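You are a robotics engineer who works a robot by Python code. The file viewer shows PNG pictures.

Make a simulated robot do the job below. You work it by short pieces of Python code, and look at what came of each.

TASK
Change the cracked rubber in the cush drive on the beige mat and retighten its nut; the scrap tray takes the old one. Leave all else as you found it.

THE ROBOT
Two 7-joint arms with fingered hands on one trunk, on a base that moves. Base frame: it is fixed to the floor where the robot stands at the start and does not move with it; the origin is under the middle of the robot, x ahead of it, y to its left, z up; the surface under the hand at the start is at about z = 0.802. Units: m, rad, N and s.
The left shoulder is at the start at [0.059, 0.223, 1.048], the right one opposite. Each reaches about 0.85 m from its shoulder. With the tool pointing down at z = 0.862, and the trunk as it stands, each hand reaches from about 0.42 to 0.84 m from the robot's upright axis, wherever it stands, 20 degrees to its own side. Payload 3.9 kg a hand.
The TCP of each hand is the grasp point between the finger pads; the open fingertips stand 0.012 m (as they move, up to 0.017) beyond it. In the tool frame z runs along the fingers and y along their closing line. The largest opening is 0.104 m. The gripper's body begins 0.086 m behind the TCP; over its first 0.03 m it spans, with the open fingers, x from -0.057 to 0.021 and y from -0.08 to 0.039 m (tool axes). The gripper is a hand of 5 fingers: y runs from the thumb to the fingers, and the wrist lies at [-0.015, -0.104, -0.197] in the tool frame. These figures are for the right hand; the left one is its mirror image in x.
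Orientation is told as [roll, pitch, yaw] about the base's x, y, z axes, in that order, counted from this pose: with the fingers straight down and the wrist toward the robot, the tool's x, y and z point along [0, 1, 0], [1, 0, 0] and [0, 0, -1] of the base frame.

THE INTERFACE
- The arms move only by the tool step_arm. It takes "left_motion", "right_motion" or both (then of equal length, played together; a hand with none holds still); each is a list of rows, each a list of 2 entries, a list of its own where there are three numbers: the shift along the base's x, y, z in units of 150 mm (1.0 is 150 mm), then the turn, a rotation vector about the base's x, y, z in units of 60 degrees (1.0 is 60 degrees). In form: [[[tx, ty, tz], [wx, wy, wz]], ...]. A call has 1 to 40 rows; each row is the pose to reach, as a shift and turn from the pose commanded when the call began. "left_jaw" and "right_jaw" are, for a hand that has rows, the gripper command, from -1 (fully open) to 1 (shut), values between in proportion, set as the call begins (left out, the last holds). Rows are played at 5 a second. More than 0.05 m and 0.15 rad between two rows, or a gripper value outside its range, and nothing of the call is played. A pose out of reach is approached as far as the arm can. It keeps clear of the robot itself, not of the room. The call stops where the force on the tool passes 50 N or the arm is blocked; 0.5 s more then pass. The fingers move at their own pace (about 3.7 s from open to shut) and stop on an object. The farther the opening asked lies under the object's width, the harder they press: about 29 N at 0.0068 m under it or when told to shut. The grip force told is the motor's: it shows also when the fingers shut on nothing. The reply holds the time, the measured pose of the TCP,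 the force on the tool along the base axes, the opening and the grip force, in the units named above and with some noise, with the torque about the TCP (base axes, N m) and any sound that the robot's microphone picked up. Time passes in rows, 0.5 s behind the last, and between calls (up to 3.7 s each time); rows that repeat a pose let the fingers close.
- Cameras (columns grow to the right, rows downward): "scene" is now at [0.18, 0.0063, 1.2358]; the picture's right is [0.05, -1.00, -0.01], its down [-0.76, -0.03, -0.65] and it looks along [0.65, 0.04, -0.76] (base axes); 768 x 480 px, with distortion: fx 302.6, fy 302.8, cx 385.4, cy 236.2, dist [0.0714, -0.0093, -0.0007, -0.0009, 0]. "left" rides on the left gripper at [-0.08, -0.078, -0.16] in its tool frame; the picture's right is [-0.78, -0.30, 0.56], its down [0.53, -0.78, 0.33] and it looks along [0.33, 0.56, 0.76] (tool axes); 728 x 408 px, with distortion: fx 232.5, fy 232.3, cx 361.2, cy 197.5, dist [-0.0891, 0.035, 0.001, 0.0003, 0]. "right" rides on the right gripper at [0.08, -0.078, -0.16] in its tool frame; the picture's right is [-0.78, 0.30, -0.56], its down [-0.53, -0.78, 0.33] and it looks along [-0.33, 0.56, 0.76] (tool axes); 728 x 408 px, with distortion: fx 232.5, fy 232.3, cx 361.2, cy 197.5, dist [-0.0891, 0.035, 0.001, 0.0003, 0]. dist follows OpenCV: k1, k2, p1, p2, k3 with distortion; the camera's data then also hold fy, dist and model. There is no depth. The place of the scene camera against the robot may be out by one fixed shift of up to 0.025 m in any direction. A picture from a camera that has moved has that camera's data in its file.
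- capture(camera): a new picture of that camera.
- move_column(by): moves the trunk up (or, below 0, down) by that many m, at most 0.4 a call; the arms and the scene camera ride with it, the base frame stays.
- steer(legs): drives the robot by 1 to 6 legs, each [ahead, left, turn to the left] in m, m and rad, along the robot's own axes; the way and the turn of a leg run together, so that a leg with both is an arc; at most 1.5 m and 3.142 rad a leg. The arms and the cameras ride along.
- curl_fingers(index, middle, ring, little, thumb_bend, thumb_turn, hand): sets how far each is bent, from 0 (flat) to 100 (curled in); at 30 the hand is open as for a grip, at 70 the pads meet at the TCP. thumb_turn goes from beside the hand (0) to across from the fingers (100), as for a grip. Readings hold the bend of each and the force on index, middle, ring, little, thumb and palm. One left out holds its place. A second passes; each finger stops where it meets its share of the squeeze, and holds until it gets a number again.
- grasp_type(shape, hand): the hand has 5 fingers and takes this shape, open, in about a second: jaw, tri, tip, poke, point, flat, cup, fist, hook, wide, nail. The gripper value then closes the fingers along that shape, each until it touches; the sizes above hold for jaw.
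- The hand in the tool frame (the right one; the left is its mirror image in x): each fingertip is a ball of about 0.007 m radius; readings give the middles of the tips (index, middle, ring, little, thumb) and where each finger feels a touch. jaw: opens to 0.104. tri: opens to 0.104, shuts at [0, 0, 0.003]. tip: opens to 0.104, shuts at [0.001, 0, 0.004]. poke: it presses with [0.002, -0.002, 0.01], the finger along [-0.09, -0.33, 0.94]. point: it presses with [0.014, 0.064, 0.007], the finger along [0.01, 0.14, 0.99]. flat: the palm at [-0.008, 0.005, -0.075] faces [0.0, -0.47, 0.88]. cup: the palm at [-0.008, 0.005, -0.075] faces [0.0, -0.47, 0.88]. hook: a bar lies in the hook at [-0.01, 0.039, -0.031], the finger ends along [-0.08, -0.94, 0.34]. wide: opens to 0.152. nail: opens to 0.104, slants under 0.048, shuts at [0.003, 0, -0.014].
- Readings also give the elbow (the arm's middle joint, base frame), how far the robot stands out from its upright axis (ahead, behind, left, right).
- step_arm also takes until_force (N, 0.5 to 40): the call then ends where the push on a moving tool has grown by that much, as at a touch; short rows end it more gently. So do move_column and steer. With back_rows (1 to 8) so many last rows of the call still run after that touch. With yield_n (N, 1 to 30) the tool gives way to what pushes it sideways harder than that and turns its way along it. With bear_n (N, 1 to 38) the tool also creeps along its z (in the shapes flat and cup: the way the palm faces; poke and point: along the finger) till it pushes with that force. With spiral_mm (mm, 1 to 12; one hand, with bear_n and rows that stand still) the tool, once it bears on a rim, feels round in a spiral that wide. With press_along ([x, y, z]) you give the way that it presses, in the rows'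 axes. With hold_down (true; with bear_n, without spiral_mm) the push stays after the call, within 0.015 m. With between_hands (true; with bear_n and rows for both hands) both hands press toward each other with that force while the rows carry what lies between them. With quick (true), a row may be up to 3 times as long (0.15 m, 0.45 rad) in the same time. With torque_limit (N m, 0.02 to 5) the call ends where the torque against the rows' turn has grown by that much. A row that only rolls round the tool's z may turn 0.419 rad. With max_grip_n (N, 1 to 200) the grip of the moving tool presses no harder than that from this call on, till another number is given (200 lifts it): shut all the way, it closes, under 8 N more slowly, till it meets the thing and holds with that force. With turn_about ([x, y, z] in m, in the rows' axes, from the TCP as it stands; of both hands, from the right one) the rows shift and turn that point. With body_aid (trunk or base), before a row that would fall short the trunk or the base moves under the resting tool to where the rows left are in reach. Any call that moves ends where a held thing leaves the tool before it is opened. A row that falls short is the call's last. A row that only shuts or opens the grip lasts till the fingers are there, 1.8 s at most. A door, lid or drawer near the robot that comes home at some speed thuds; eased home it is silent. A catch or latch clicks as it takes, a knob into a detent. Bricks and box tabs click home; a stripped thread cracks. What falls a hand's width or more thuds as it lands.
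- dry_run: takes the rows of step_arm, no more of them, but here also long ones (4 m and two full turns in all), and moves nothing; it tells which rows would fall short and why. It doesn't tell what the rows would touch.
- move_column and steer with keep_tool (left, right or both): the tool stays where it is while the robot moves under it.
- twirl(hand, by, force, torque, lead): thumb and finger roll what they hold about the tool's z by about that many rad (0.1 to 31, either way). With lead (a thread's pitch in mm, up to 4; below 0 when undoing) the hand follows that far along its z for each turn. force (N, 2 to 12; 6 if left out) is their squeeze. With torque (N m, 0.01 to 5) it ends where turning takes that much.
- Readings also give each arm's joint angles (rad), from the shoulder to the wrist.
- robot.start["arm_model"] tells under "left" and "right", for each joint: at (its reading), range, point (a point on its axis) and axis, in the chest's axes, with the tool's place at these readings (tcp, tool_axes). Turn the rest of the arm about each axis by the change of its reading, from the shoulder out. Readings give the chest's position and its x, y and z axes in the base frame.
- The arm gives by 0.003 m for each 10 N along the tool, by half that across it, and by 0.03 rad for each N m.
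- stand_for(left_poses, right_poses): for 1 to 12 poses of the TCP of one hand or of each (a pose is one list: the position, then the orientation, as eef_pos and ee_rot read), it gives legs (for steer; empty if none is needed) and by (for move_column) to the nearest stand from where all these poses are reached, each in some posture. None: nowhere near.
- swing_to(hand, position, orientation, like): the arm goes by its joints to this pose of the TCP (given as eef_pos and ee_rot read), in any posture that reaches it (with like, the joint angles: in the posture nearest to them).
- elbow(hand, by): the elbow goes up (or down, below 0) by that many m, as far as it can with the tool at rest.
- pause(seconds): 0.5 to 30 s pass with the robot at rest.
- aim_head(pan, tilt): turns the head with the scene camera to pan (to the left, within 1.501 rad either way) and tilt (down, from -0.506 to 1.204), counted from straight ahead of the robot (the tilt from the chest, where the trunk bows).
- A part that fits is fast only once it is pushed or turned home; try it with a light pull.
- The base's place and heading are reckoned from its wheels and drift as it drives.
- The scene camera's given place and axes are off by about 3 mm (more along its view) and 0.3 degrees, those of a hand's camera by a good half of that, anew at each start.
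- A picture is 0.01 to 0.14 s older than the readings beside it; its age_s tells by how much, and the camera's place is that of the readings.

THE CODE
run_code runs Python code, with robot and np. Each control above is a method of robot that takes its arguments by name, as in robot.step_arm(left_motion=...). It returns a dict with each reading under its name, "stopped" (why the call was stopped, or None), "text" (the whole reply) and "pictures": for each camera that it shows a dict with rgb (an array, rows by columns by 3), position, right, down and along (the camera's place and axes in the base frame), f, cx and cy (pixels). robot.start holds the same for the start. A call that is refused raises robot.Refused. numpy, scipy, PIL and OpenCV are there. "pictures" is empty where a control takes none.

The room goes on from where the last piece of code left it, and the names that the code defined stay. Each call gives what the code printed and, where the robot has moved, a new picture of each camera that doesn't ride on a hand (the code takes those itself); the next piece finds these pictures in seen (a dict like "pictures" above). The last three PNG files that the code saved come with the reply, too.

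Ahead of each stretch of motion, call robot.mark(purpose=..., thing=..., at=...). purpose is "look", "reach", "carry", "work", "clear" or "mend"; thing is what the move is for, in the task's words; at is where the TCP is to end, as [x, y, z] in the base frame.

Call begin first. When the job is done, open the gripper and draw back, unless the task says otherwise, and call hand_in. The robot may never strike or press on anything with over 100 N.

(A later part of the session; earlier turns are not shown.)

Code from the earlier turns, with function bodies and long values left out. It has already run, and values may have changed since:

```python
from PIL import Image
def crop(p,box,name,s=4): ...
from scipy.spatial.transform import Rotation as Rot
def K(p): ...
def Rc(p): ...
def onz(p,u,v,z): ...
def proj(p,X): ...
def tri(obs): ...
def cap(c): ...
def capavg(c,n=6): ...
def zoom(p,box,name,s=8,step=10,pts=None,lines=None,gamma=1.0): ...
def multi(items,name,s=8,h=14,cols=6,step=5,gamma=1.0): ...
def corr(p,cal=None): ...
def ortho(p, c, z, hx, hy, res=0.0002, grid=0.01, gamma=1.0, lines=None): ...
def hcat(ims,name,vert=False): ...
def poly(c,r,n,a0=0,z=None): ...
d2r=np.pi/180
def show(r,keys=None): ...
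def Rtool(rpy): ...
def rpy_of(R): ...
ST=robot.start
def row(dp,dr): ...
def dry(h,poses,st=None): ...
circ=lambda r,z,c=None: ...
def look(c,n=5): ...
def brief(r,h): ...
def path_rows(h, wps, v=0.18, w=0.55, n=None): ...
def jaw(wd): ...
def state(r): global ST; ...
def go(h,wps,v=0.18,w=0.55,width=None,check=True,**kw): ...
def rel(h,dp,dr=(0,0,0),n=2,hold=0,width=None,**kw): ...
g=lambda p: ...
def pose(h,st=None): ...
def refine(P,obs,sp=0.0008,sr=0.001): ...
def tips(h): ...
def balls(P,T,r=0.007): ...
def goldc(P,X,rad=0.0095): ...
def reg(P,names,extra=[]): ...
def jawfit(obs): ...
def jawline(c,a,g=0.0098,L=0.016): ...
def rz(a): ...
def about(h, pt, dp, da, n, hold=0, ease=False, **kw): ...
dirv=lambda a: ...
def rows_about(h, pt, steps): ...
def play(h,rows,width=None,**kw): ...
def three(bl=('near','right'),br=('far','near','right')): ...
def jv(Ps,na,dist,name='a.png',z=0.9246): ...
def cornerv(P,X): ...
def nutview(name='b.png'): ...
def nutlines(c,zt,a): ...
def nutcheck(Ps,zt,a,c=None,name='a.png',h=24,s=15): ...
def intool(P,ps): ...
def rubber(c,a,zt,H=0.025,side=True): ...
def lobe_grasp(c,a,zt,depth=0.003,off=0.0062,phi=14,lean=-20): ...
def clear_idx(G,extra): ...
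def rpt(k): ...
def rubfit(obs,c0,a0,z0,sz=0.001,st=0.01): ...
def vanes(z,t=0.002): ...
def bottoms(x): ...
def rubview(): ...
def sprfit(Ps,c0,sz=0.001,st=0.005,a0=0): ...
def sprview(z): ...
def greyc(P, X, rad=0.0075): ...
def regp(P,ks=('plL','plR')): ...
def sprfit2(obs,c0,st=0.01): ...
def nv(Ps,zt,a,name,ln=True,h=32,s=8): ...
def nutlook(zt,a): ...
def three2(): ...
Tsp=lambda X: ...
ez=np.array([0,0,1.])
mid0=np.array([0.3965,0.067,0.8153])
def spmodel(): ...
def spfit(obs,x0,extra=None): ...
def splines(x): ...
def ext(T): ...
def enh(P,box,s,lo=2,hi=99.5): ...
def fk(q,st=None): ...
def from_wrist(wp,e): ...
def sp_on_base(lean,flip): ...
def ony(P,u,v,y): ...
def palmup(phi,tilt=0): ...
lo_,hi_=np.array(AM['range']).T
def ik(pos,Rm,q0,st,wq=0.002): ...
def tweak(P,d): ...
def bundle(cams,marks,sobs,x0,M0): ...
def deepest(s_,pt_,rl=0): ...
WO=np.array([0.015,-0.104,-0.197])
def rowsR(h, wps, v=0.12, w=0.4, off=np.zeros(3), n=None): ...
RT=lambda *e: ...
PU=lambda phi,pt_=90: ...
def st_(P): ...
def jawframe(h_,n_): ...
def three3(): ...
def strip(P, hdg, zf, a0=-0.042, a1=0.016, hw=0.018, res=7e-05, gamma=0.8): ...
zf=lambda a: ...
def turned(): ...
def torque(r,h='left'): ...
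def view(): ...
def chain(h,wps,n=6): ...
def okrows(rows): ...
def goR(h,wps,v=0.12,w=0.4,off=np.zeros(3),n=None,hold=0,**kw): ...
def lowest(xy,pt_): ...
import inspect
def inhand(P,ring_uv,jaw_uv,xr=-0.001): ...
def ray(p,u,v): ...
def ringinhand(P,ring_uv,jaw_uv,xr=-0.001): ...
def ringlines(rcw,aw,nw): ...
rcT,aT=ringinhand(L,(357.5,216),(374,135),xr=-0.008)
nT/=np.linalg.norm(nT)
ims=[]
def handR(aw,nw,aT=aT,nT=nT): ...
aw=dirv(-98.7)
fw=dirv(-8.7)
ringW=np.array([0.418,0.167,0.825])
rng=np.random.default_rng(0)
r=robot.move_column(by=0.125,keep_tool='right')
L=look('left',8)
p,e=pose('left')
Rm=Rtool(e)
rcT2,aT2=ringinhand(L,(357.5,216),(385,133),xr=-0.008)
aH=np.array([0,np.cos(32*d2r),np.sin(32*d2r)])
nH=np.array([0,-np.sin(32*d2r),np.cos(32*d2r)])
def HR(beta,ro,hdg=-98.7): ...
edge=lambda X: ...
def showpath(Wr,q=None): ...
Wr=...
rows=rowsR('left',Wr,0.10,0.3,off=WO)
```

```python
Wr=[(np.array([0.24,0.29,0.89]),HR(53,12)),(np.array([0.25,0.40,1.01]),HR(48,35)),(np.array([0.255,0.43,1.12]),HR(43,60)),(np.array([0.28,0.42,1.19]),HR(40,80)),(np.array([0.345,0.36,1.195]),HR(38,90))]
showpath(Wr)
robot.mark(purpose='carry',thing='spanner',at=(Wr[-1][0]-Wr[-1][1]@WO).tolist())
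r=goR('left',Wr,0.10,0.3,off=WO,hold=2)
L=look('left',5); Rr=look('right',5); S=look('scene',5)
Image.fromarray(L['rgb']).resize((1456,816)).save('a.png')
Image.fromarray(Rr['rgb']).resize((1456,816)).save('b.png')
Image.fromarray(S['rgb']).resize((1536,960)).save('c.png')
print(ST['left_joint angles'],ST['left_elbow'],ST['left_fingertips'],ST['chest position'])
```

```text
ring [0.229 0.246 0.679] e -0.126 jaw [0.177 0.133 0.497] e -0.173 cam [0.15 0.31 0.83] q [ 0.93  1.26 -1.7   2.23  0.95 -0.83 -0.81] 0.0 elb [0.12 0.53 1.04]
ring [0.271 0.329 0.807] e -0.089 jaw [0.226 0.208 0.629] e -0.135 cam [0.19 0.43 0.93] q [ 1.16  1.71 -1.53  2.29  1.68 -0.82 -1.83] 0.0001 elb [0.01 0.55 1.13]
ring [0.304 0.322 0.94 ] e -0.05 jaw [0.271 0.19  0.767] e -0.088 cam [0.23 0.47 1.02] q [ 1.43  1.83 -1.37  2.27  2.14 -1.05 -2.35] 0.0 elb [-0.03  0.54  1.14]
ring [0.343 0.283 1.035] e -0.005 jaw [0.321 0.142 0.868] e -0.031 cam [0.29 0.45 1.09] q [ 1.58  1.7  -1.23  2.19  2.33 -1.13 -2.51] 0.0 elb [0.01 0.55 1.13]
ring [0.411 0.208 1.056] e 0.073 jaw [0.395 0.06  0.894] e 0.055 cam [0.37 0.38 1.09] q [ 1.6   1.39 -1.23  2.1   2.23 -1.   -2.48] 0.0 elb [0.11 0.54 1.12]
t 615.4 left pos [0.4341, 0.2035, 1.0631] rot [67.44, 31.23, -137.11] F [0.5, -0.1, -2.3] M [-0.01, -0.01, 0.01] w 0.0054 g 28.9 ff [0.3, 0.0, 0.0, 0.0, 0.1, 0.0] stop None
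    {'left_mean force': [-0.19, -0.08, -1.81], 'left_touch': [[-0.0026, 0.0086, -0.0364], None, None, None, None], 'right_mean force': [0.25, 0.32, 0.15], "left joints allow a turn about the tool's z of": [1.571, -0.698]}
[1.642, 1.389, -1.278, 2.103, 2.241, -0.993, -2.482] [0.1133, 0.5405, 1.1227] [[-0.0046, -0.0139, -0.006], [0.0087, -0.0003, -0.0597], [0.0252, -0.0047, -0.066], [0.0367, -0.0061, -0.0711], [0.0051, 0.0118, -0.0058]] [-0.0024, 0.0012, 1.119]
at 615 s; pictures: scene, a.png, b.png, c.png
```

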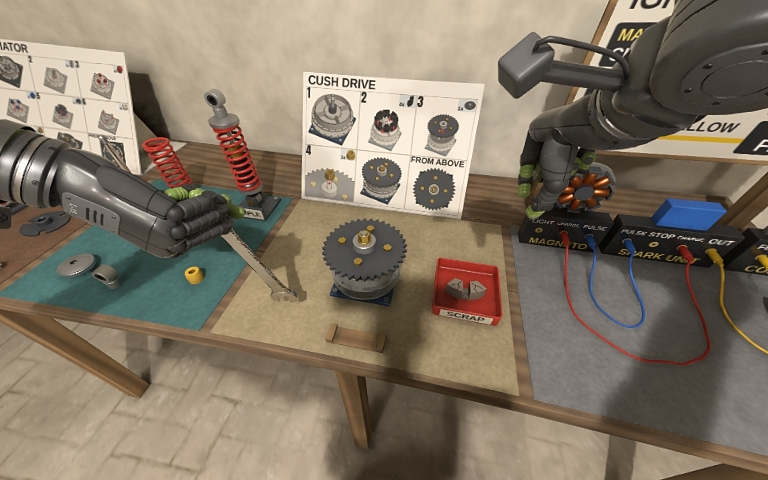

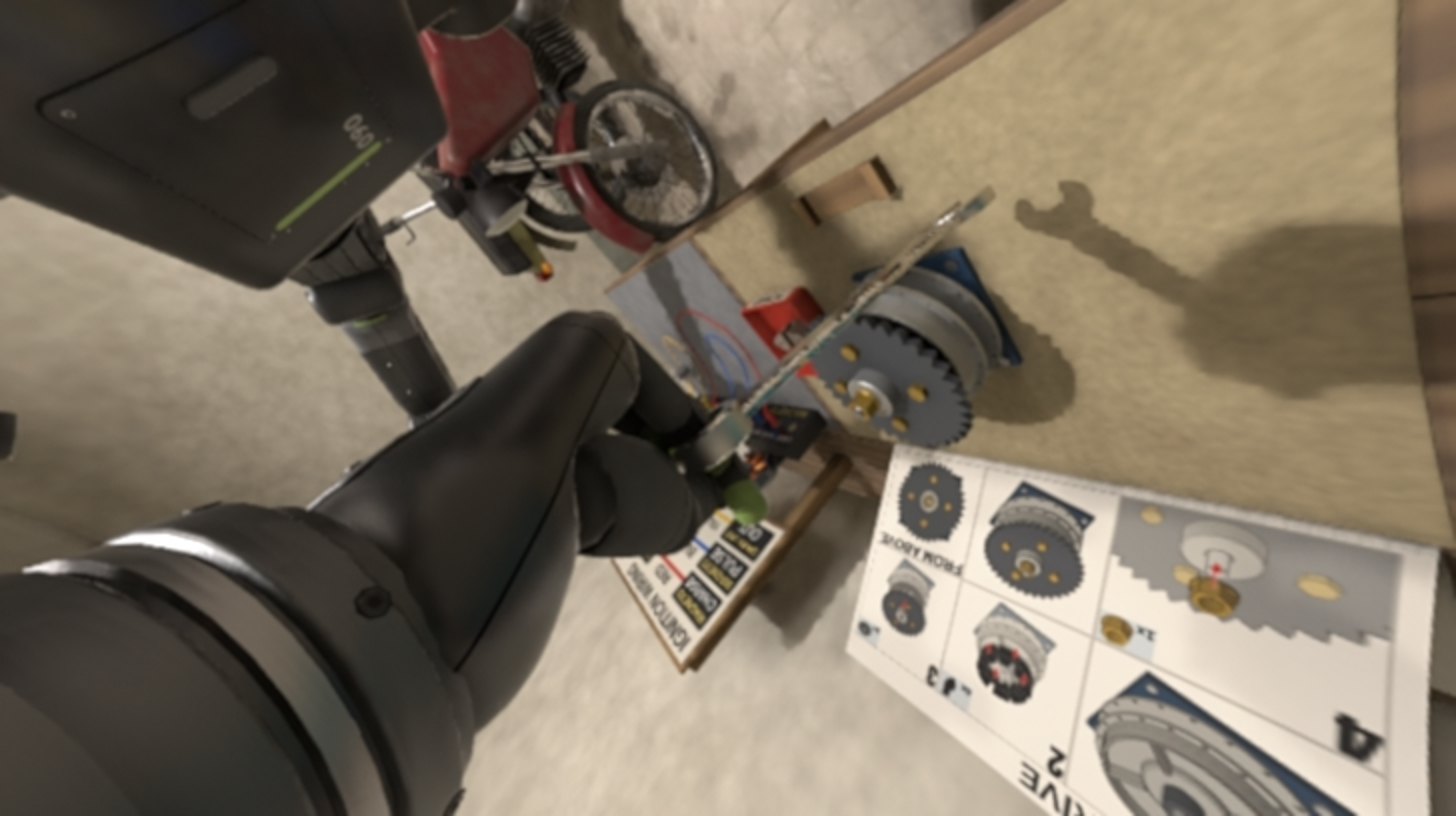

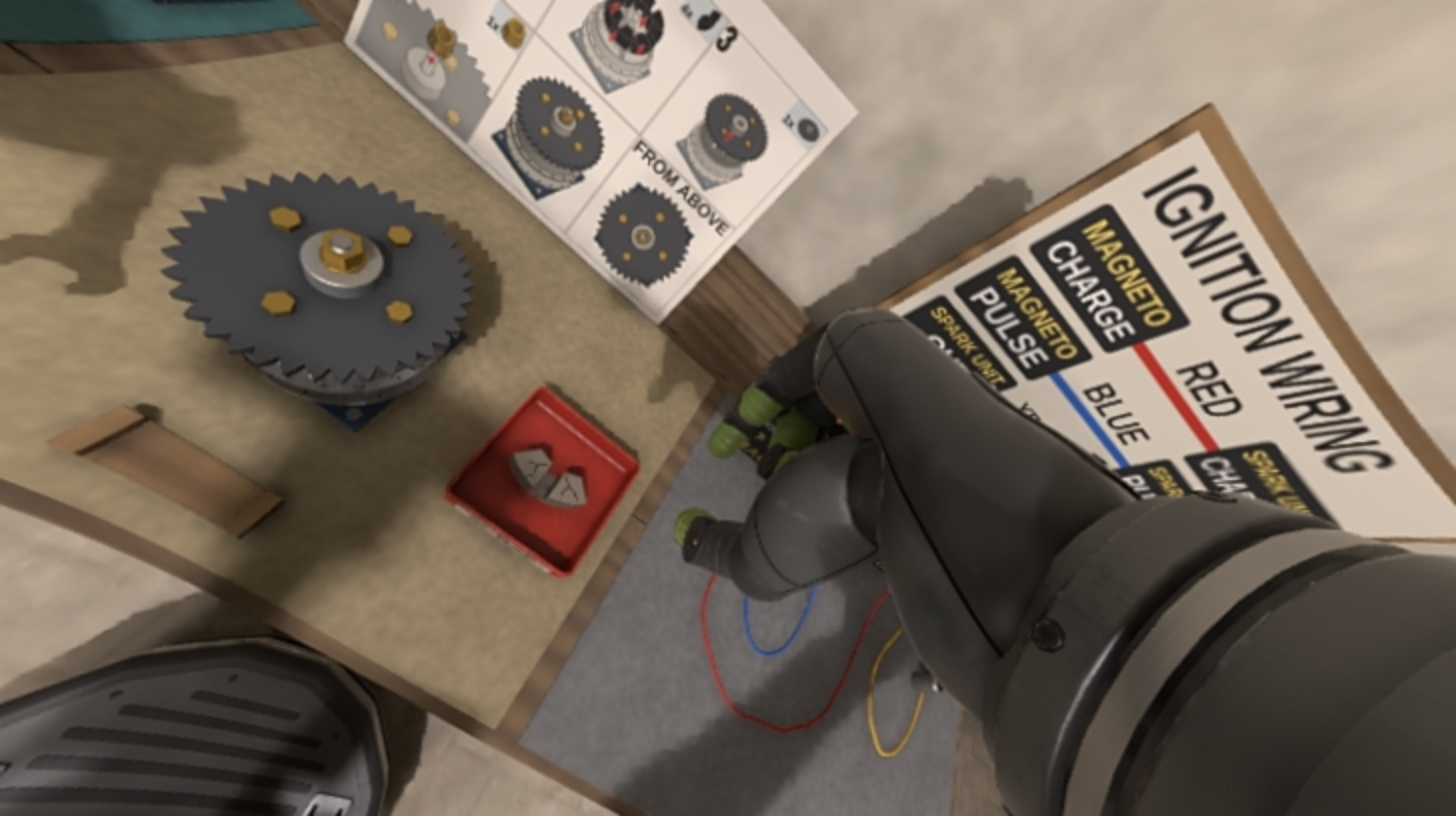

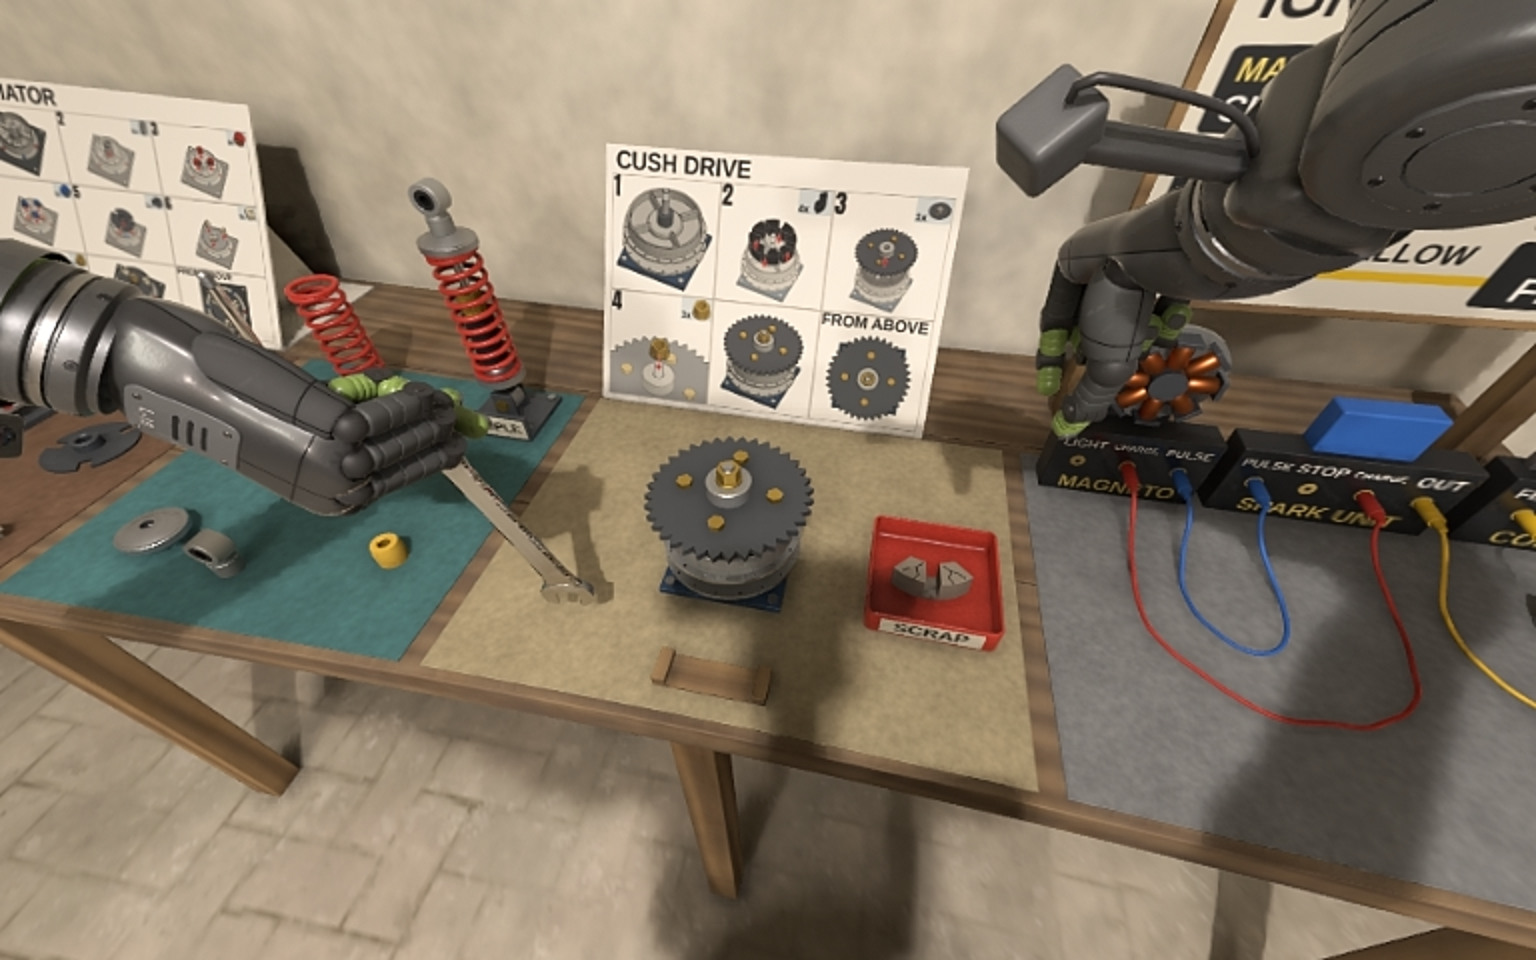

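```python
L=look('left',8); S=look('scene',8)
zoom(L,(320,80,510,275),'a.png',s=5,step=10,gamma=0.55)
zoom(S,(200,180,320,320),'b.png',s=7,step=10,gamma=0.8)
p,e=pose('left'); Rm=Rtool(e); print(p+Rm@np.array([-0.0026, 0.0086, -0.0364]),tips('left'))
print('yellow',onz(S,194,277,0.81),'eye',onz(S,106,277,0.81),'shock',onz(S,170,238,0.81))
```

```text
[0.40086503 0.21941384 1.06940008] [[0.4386778  0.21727082 1.06951061]
 [0.38738848 0.23034483 1.09058229]
 [0.38378896 0.2263005  1.10796006]
 [0.37968702 0.22289547 1.11944047]
 [0.42186231 0.19631761 1.06378149]]
yellow [0.5118157  0.40565079 0.81      ] eye [0.50597291 0.57045102 0.81      ] shock [0.61735248 0.51142457 0.81      ]
at 615 s; pictures: a.png, b.png
```

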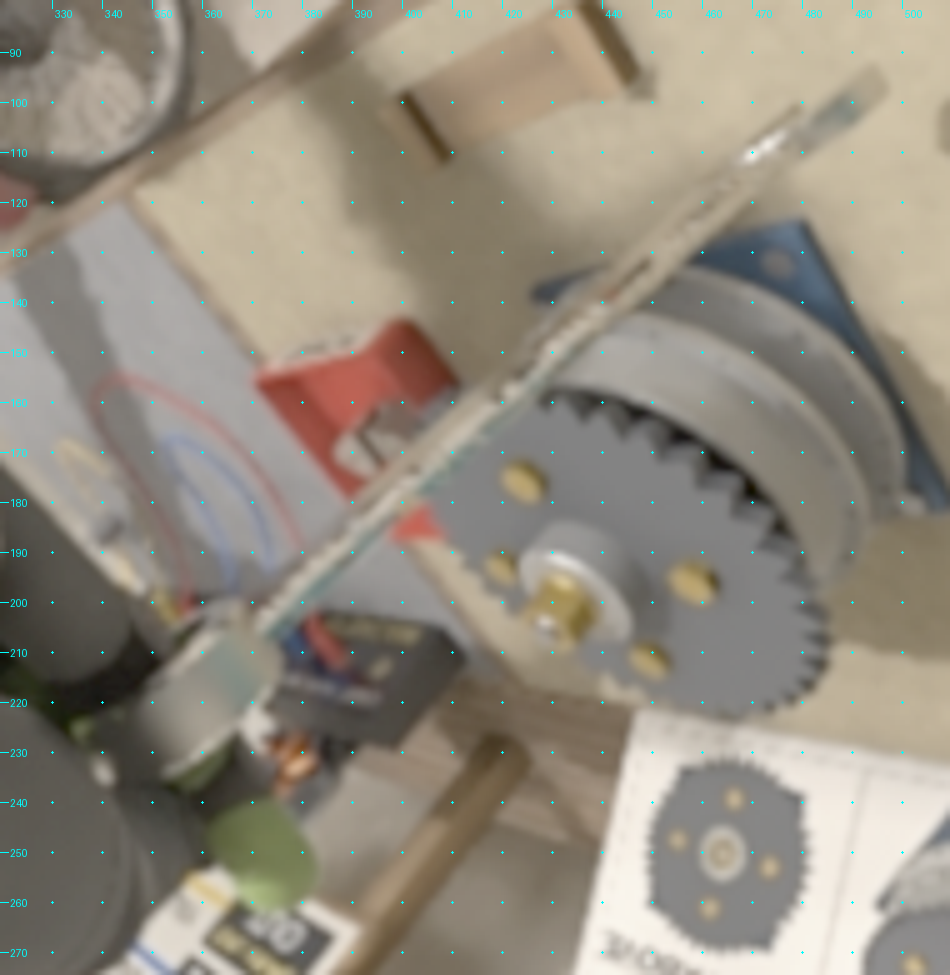

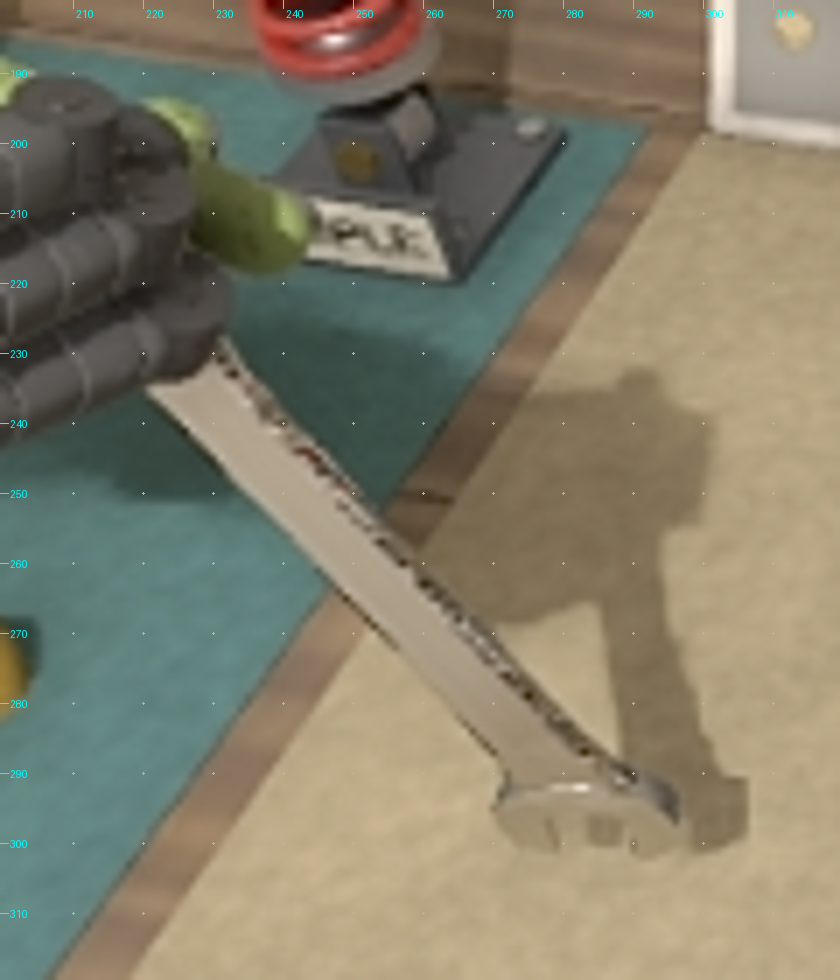

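```python
print(tri([(L,479,106),(S,283,298)]))
print(tri([(L,494,95),(S,278,301)]))
Jc=tri([(L,479,106),(S,283,298)]); Jc=Jc[0] if isinstance(Jc,tuple) else Jc
c=np.array(L['position']); d=ray(L,358,218)
s=((Jc-c)[:2]@d[:2])/(d[:2]@d[:2]); Rg=c+s*d; print('ring',Rg,np.linalg.norm(Rg-Jc),'tool',Rm.T@(Rg-p),'plane hdg',np.arctan2(d[1],d[0])/d2r)
Rr=look('right',8)
zoom(Rr,(10,185,160,280),'a.png',s=8,step=10,gamma=0.8)
zoom(S,(315,315,395,360),'b.png',s=14,step=10,gamma=0.8)
zoom(L,(390,70,460,120),'c.png',s=14,step=10,gamma=0.8)
```

```text
(array([0.43678813, 0.19299383, 0.86329865]), [array([-0.2, -2.1]), array([ 0.5, -1.3])])
(array([0.43809768, 0.20536585, 0.85029592]), [array([-0.1, -1.5]), array([ 0.4, -0.9])])
ring [0.4192591  0.18810478 1.05349341] 0.19106337935786546 tool [0.00219376 0.02354438 0.00000476] plane hdg -74.41558563825951
at 615 s; pictures: a.png, b.png, c.png
```

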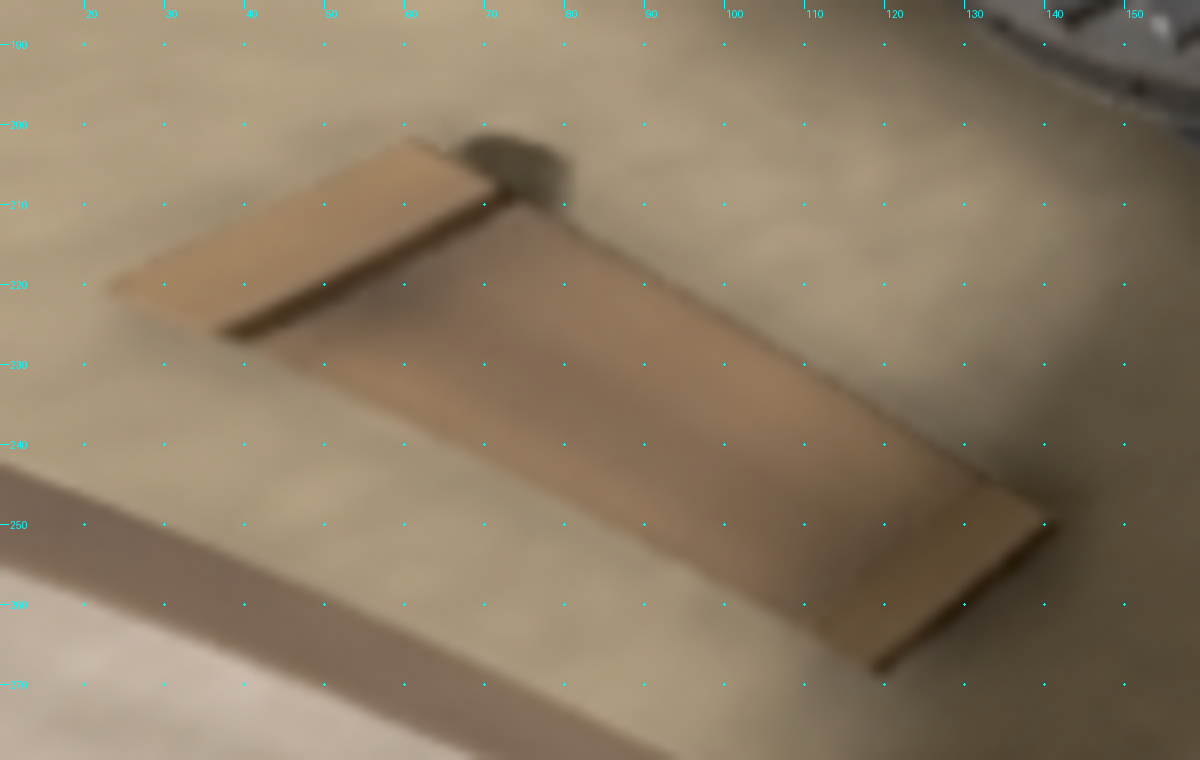

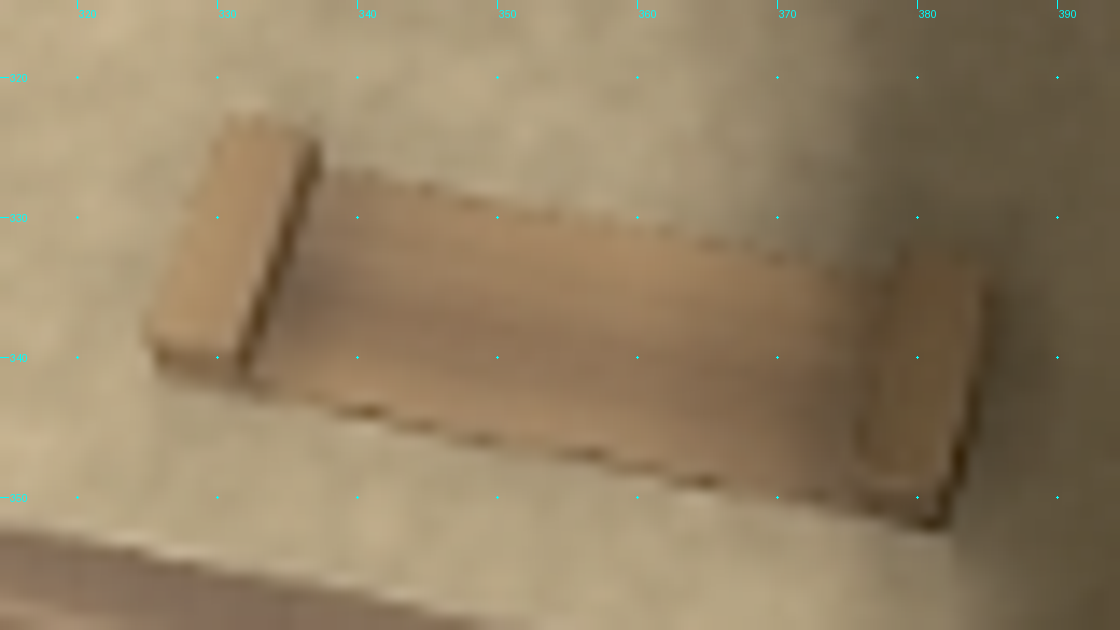

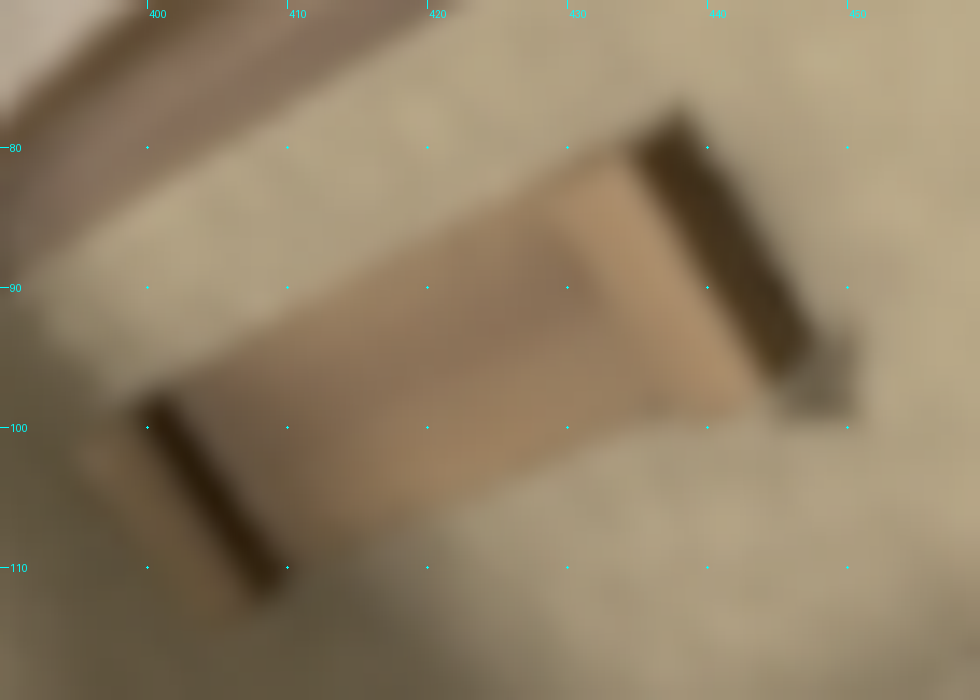

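```python
cs=[((23,221),(324.7,338.5),(434.3,80.3)),((61,201.5),(330.7,322.8),(444.3,97.5)),((141,249.5),(385.3,333.7),(404.5,114.5)),((118,267.5),(382,350),(394.8,102))]
Q=[]
for a_,b_,c_ in cs:
    X,res=tri([(Rr,*a_),(S,*b_),(L,*c_)]); print(X.round(4),np.round(res,1).tolist()); Q.append(X)
Q=np.array(Q); RC=Q.mean(0); ax=(Q[2]+Q[3]-Q[0]-Q[1])/2; print(RC,np.linalg.norm(ax),np.arctan2(ax[1],ax[0])/d2r,np.linalg.norm(Q[1]+Q[2]-Q[0]-Q[3])/2)
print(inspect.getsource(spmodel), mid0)
```

```text
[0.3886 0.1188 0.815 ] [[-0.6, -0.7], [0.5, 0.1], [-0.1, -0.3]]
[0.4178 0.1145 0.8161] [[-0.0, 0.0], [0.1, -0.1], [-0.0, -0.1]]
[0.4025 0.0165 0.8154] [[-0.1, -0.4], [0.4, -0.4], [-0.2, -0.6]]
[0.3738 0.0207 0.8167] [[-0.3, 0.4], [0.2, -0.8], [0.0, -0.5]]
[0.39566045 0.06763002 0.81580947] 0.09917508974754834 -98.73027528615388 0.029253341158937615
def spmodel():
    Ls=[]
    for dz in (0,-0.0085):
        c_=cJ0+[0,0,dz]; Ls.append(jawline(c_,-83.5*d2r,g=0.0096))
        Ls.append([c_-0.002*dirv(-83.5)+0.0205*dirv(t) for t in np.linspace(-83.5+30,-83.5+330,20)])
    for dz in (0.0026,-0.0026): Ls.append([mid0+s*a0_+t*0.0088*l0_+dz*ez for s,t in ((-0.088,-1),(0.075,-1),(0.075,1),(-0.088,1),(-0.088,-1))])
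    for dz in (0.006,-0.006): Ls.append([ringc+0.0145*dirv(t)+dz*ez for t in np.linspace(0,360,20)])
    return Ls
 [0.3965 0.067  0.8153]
at 615 s; pictures: none, as the robot has not moved
```

```python
fT=np.array([0.03,-0.75,0.66]); fT/=np.linalg.norm(fT)
uT=WO-rcT; uT=uT-(uT@fT)*fT; uT/=np.linalg.norm(uT)
def HF(beta,up=0,hdg=-98.7):
    f_=dirv(hdg+90)*np.cos(up*d2r)+ez*np.sin(up*d2r); v_=-dirv(hdg+90)*np.sin(up*d2r)+ez*np.cos(up*d2r)
    return handR(-dirv(hdg)*np.cos(beta*d2r)+v_*np.sin(beta*d2r),f_,uT,fT)
p,e=pose('left'); Rm=Rtool(e); f_=Rm@fT; print('finger now hdg',np.arctan2(f_[1],f_[0])/d2r,'up',np.arcsin(f_[2])/d2r,'u',Rm@uT)
Jf=RC+0.099*aw+0.008*fw; Jf[2]=0.823
def ringat(b): return Jf+aw*0.0205*b*d2r+0.203*(-aw*np.cos(b*d2r)+ez*np.sin(b*d2r))
for be in (30,40,50):
    Wl=[(ringat(90)+0.03*ez,HF(be,10)),(ringat(60),HF(be,5)),(ringat(35),HF(be,0)),(ringat(15),HF(be,0))]
    print(be); showpath([(g+R_@(WO-rcT),R_) for g,R_ in Wl])
    print(robot.dry_run(left_motion=rowsR('left',Wl,0.12,0.3,off=rcT))['text'][:300])
```

```text
finger now hdg 3.574953274452978 up 11.306036615973541 u [-0.17956567  0.71801951  0.67246127]
30
ring [ 0.384 -0.063  1.056] e 0.086 jaw [ 0.32  -0.234  0.932] e 0.026 cam [0.39 0.12 1.05] q [ 1.67  0.71 -1.44  2.11  1.94 -0.53 -2.08] 0.0001 elb [0.3  0.42 1.12]
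ring [0.401 0.048 0.999] e 0.087 jaw [ 0.327 -0.121  0.879] e 0.016 cam [0.4  0.23 1.  ] q [ 1.4   1.   -1.3   2.07  2.26 -0.75 -2.55] 0.0 elb [0.22 0.49 1.07]
ring [0.412 0.121 0.939] e 0.087 jaw [ 0.328 -0.047  0.824] e 0.005 cam [0.41 0.3  0.94] q [ 1.24  1.12 -1.28  1.93  2.43 -0.91 -2.83] 0.0 elb [0.19 0.51 1.06]
ring [0.417 0.157 0.876] e 0.087 jaw [ 0.334 -0.01   0.76 ] e 0.005 cam [0.42 0.34 0.88] q [ 0.98  1.11 -1.12  1.8   2.4  -1.01 -3.  ] 0.0 elb [0.17 0.51 1.02]
every row is in reach
left fingertips at the last pose, as now bent (base frame): [[0.449, 0.161, 0.881], [0.408, 0.189, 0.908], [0.407, 0.191, 0.926], [0.405, 0.19, 0.938], [0.427, 0.144, 0.884]]
40
ring [ 0.384 -0.063  1.056] e 0.086 jaw [ 0.329 -0.212  0.904] e 0.031 cam [0.38 0.12 1.08] q [ 1.76  0.64 -1.44  2.1   1.8  -0.69 -1.87] 0.0001 elb [0.31 0.4  1.15]
ring [0.401 0.048 0.999] e 0.087 jaw [ 0.333 -0.099  0.85 ] e 0.018 cam [0.4  0.23 1.03] q [ 1.54  0.95 -1.37  2.09  2.08 -0.82 -2.32] 0.0 elb [0.24 0.48 1.1 ]
ring [0.412 0.121 0.939] e 0.087 jaw [ 0.331 -0.024  0.795] e 0.005 cam [0.41 0.3  0.97] q [ 1.38  1.09 -1.36  1.98  2.24 -0.94 -2.62] 0.0 elb [0.2  0.51 1.07]
ring [0.417 0.157 0.876] e 0.087 jaw [0.337 0.012 0.731] e 0.005 cam [0.42 0.34 0.91] q [ 1.24  1.13 -1.38  1.88  2.28 -0.94 -2.86] 0.0 elb [0.18 0.51 1.06]
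every row is in reach
left fingertips at the last pose, as now bent (base frame): [[0.449, 0.159, 0.883], [0.407, 0.183, 0.912], [0.406, 0.181, 0.93], [0.403, 0.179, 0.943], [0.427, 0.142, 0.882]]
50
ring [ 0.384 -0.063  1.056] e 0.086 jaw [ 0.337 -0.186  0.879] e 0.036 cam [0.37 0.11 1.11] q [ 1.86  0.56 -1.46  2.07  1.75 -0.84 -1.75] 0.0001 elb [0.32 0.38 1.17]
ring [0.401 0.048 0.999] e 0.087 jaw [ 0.339 -0.072  0.825] e 0.02 cam [0.4  0.22 1.06] q [ 1.67  0.89 -1.44  2.1   1.95 -0.92 -2.13] 0.0 elb [0.26 0.47 1.12]
ring [0.412 0.121 0.939] e 0.087 jaw [0.336 0.003 0.77 ] e 0.005 cam [0.41 0.29 1.  ] q [ 1.53  1.05 -1.45  2.01  2.07 -0.99 -2.43] 0.0 elb [0.22 0.5  1.09]
ring [0.417 0.157 0.876] e 0.087 jaw [0.341 0.039 0.706] e 0.005 cam [0.42 0.33 0.94] q [ 1.39  1.11 -1.49  1.94  2.08 -0.95 -2.65] 0.0 elb [0.19 0.51 1.07]
every row is in reach
left fingertips at the last pose, as now bent (base frame): [[0.449, 0.158, 0.884], [0.406, 0.176, 0.916], [0.405, 0.172, 0.933], [0.402, 0.167, 0.945], [0.427, 0.142, 0.88]]
at 615 s; pictures: scene
```

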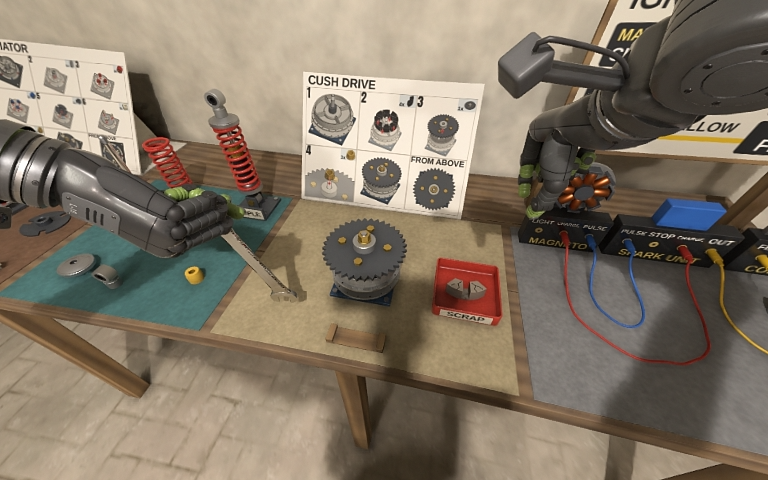

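```python
R_=HF(45,6,-103)
robot.mark(purpose='carry',thing='spanner',at=(ringat(15)-HF(45,0,-103)@rcT).tolist())
r=goR('left',[(np.array([0.392,0.08,1.056]),HF(44,8,-96)),(np.array([0.378,-0.056,1.042]),R_)],0.09,0.3,off=rcT,hold=2)
L=look('left',5); Rr=look('right',5); S=look('scene',5)
zoom(L,(320,60,530,275),'a.png',s=5,step=10,gamma=0.6)
zoom(Rr,(0,170,300,408),'b.png',s=4,step=20,gamma=0.8)
zoom(S,(330,180,520,400),'c.png',s=5,step=10,gamma=0.8)
print(ST['left_joint angles'],ST['left_elbow'],ST['left_fingertips'],ST['chest position'])
```

```text
t 619.9 left pos [0.3999, -0.0695, 1.0461] rot [62.28, 28.13, -156.25] F [0.3, -0.2, -0.5] M [-0.06, -0.04, 0.02] w 0.0048 g 28.8 ff [0.7, 0.0, 0.0, 0.1, 0.0, 0.1] stop None
    {'left_mean force': [-0.17, 0.15, -1.6], 'left_touch': [[-0.0029, 0.0081, -0.0359], None, None, None, None], 'right_mean force': [0.15, 0.17, -0.11], "left joints allow a turn about the tool's z of": [3.665, -3.84]}
[1.74, 0.614, -1.415, 2.049, 1.906, -0.82, -1.963] [0.3117, 0.3938, 1.1396] [[-0.0046, -0.0139, -0.006], [0.0087, -0.0003, -0.0597], [0.0252, -0.0047, -0.066], [0.0367, -0.0061, -0.0711], [0.0051, 0.0118, -0.0058]] [-0.0019, -0.0007, 1.1194]
at 620 s; pictures: scene, a.png, b.png, c.png
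```

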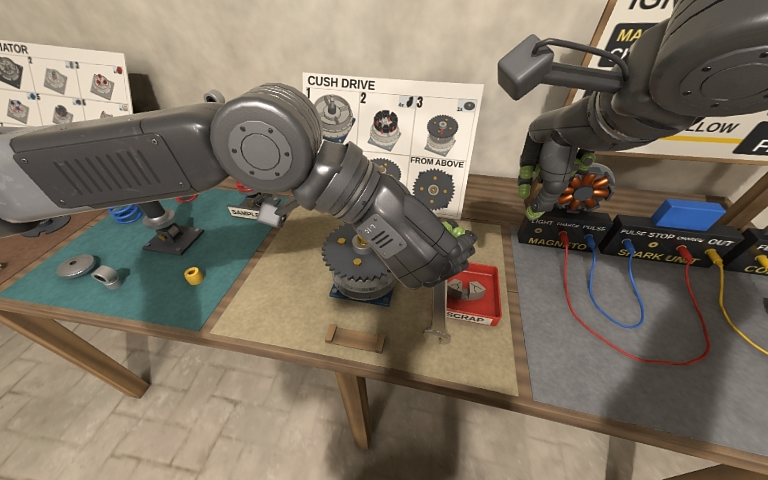

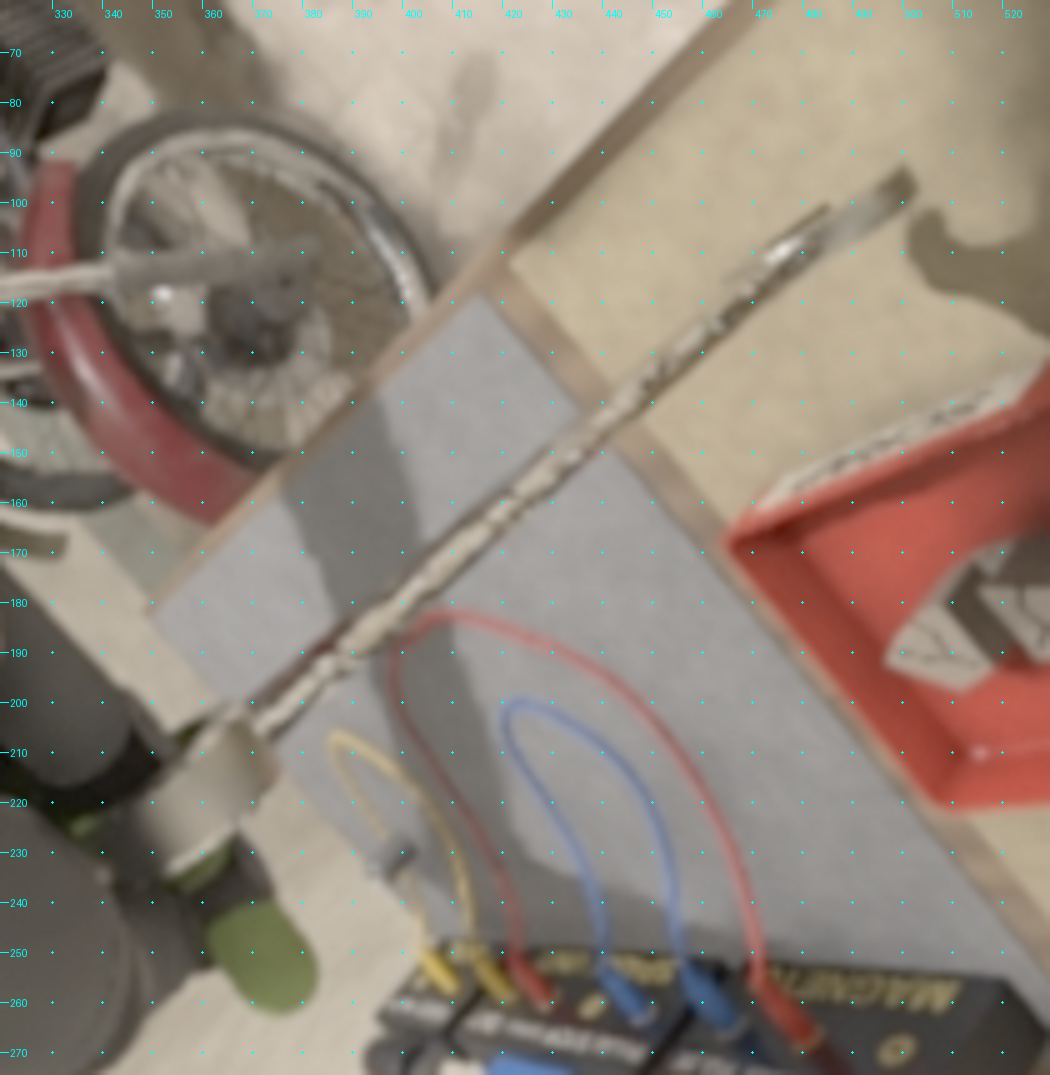

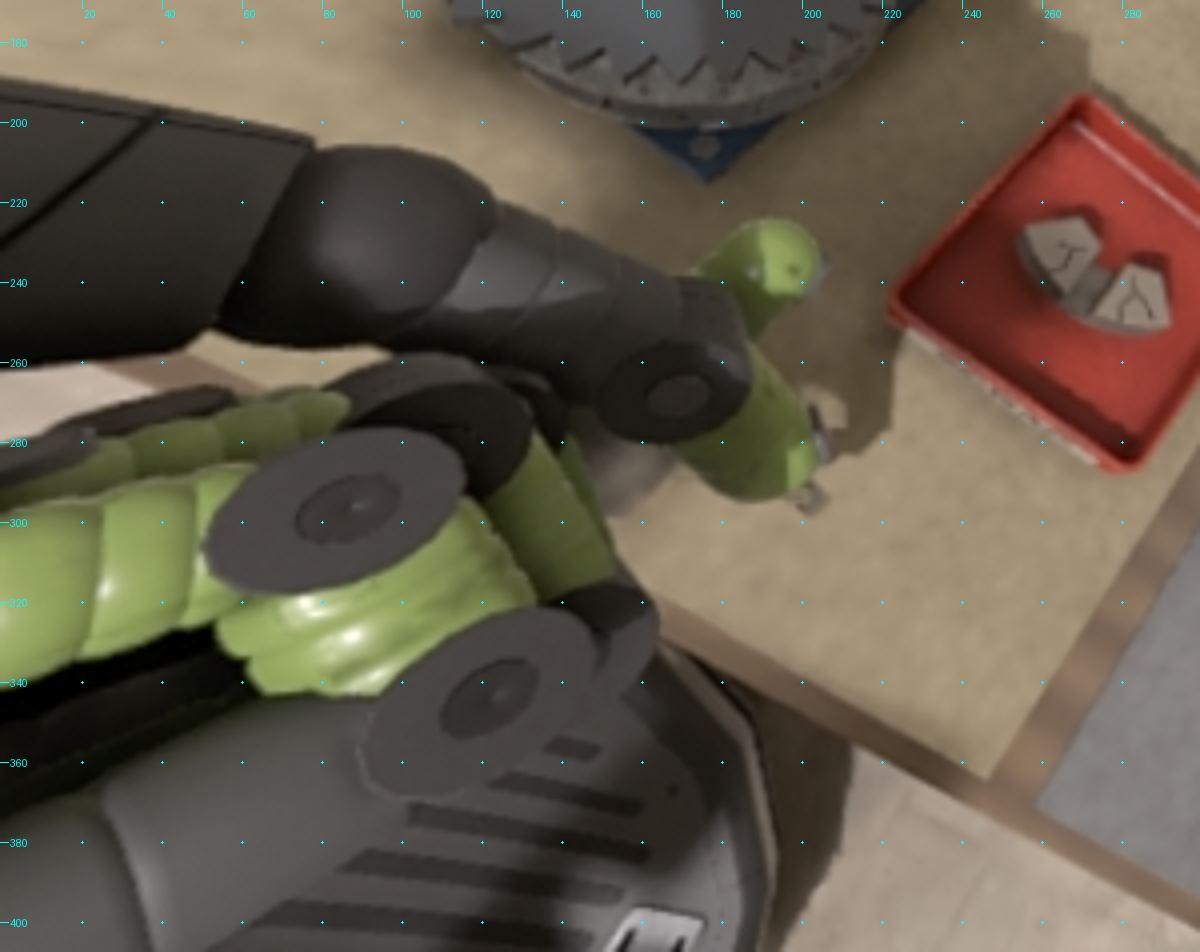

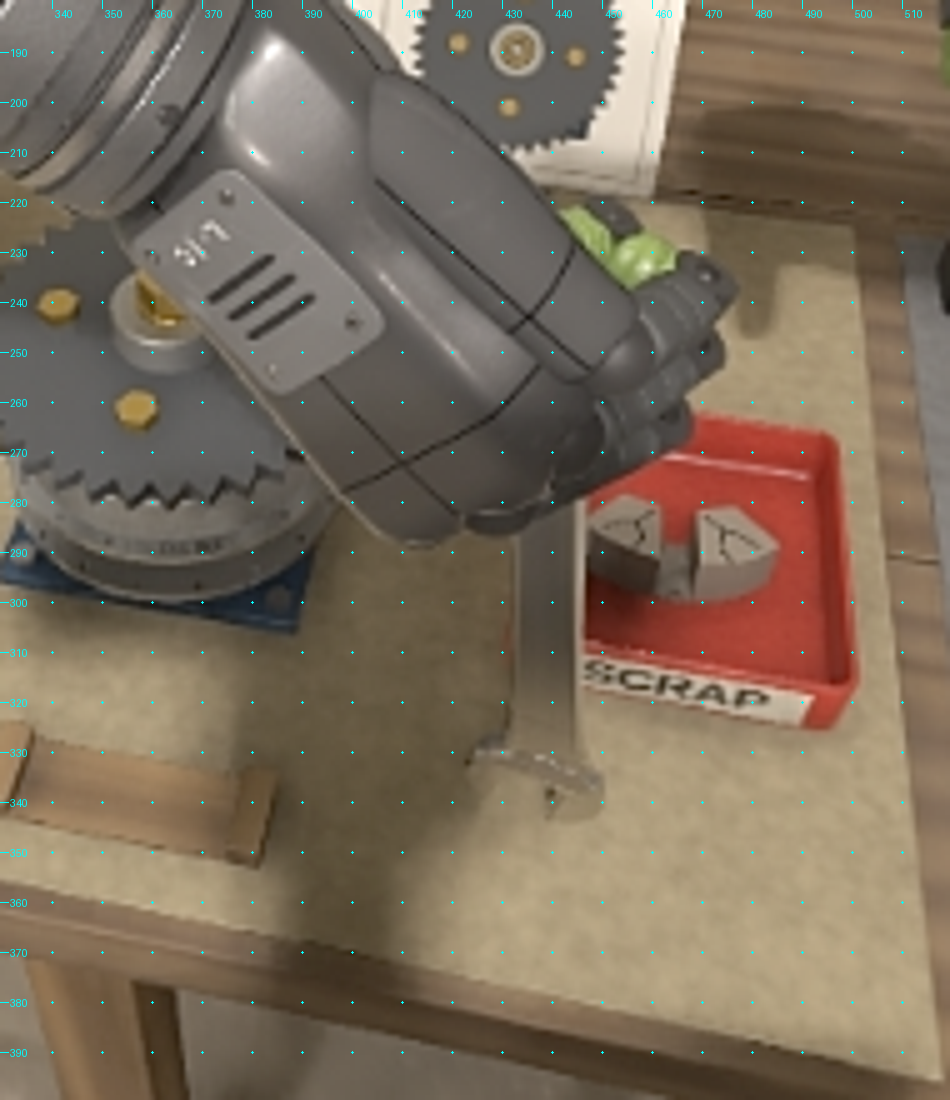

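```python
print(tri([(L,501.5,95),(S,427,337)]))
print(tri([(L,485,102),(S,443,343),(Rr,202,295)]))
print(tri([(L,486,106),(S,436,336)]))
p,e=pose('left'); Rm=Rtool(e); print(p+Rm@rcT, ringat(90),Jf)
d=ray(L,358,218); print(np.arctan2(d[1],d[0])/d2r)
```

```text
(array([ 0.39137809, -0.05362071,  0.83403032]), [array([ 0.1, -0.6]), array([ 0.2, -0.3])])
(array([ 0.38395775, -0.08087159,  0.82611807]), [array([-1.1,  0.4]), array([0.8, 1.2]), array([-0.4, -2.2])])
(array([ 0.38799404, -0.06688327,  0.84565057]), [array([ 0.1, -0.7]), array([ 0.3, -0.4])])
[ 0.37806713 -0.05755234  1.04174002] [ 0.38372278 -0.06327178  1.026     ] [ 0.38859358 -0.03144097  0.823     ]
-91.8310346379637
at 620 s; pictures: none, as the robot has not moved
```

```python
def ringat(b): return Jf+aw*0.0205*b*d2r+0.1975*(-aw*np.cos(b*d2r)+ez*np.sin(b*d2r))
Wl=[(np.array([0.375,-0.055,1.0185]),HF(45,6,-103))]
for b,lat,up in ((80,-0.008,5),(70,-0.005,4),(58,-0.002,3),(45,0,2),(32,0,1),(20,0,0)):
    Wl.append((ringat(b)+lat*fw-0.001*ez,HF(45,up,-103)))
print(np.array([w[0] for w in Wl]).round(4))
r=goR('left',Wl,0.06,0.3,off=rcT,hold=2)
L=look('left',5); Rr=look('right',5); S=look('scene',5)
zoom(L,(230,60,440,275),'a.png',s=5,step=10,gamma=0.6)
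zoom(Rr,(0,150,240,320),'b.png',s=5,step=20,gamma=0.8)
zoom(S,(230,260,440,380),'c.png',s=6,step=10,gamma=0.8)
print(ST['left_joint angles'],ST['left_elbow'],ST['left_fingertips'],ST['chest position'])
```

```text
[[ 0.375  -0.055   1.0185]
 [ 0.3815 -0.0246  1.0165]
 [ 0.3901  0.0113  1.0076]
 [ 0.3993  0.0518  0.9895]
 [ 0.4073  0.0907  0.9617]
 [ 0.4122  0.1228  0.9267]
 [ 0.4156  0.1449  0.8895]]
t 625.4 left pos [0.4376, 0.134, 0.8935] rot [58.44, 23.38, -156.93] F [0.5, 0.2, -0.7] M [-0.25, 0.0, 0.11] w 0.0052 g 29.0 ff [28.8, 23.0, 0.0, 0.0, 26.7, 0.0] stop None
    {'left_mean force': [0.49, -0.57, 0.38], 'left_touch': [[-0.005, 0.0034, -0.0316], [0.0054, 0.0017, -0.0368], None, None, [0.0037, -0.0064, -0.0276]], 'right_mean force': [-0.04, -0.34, 0.18], "left joints allow a turn about the tool's z of": [2.793, -3.316]}
[1.316, 1.091, -1.382, 1.901, 2.182, -1.011, -2.754] [0.197, 0.5033, 1.0643] [[-0.0058, -0.017, -0.0075], [0.0093, -0.001, -0.0603], [0.0252, -0.0047, -0.066], [0.0367, -0.0061, -0.0711], [0.005, 0.0075, -0.0037]] [-0.0041, -0.0008, 1.1201]
at 625 s; pictures: scene, a.png, b.png, c.png
```

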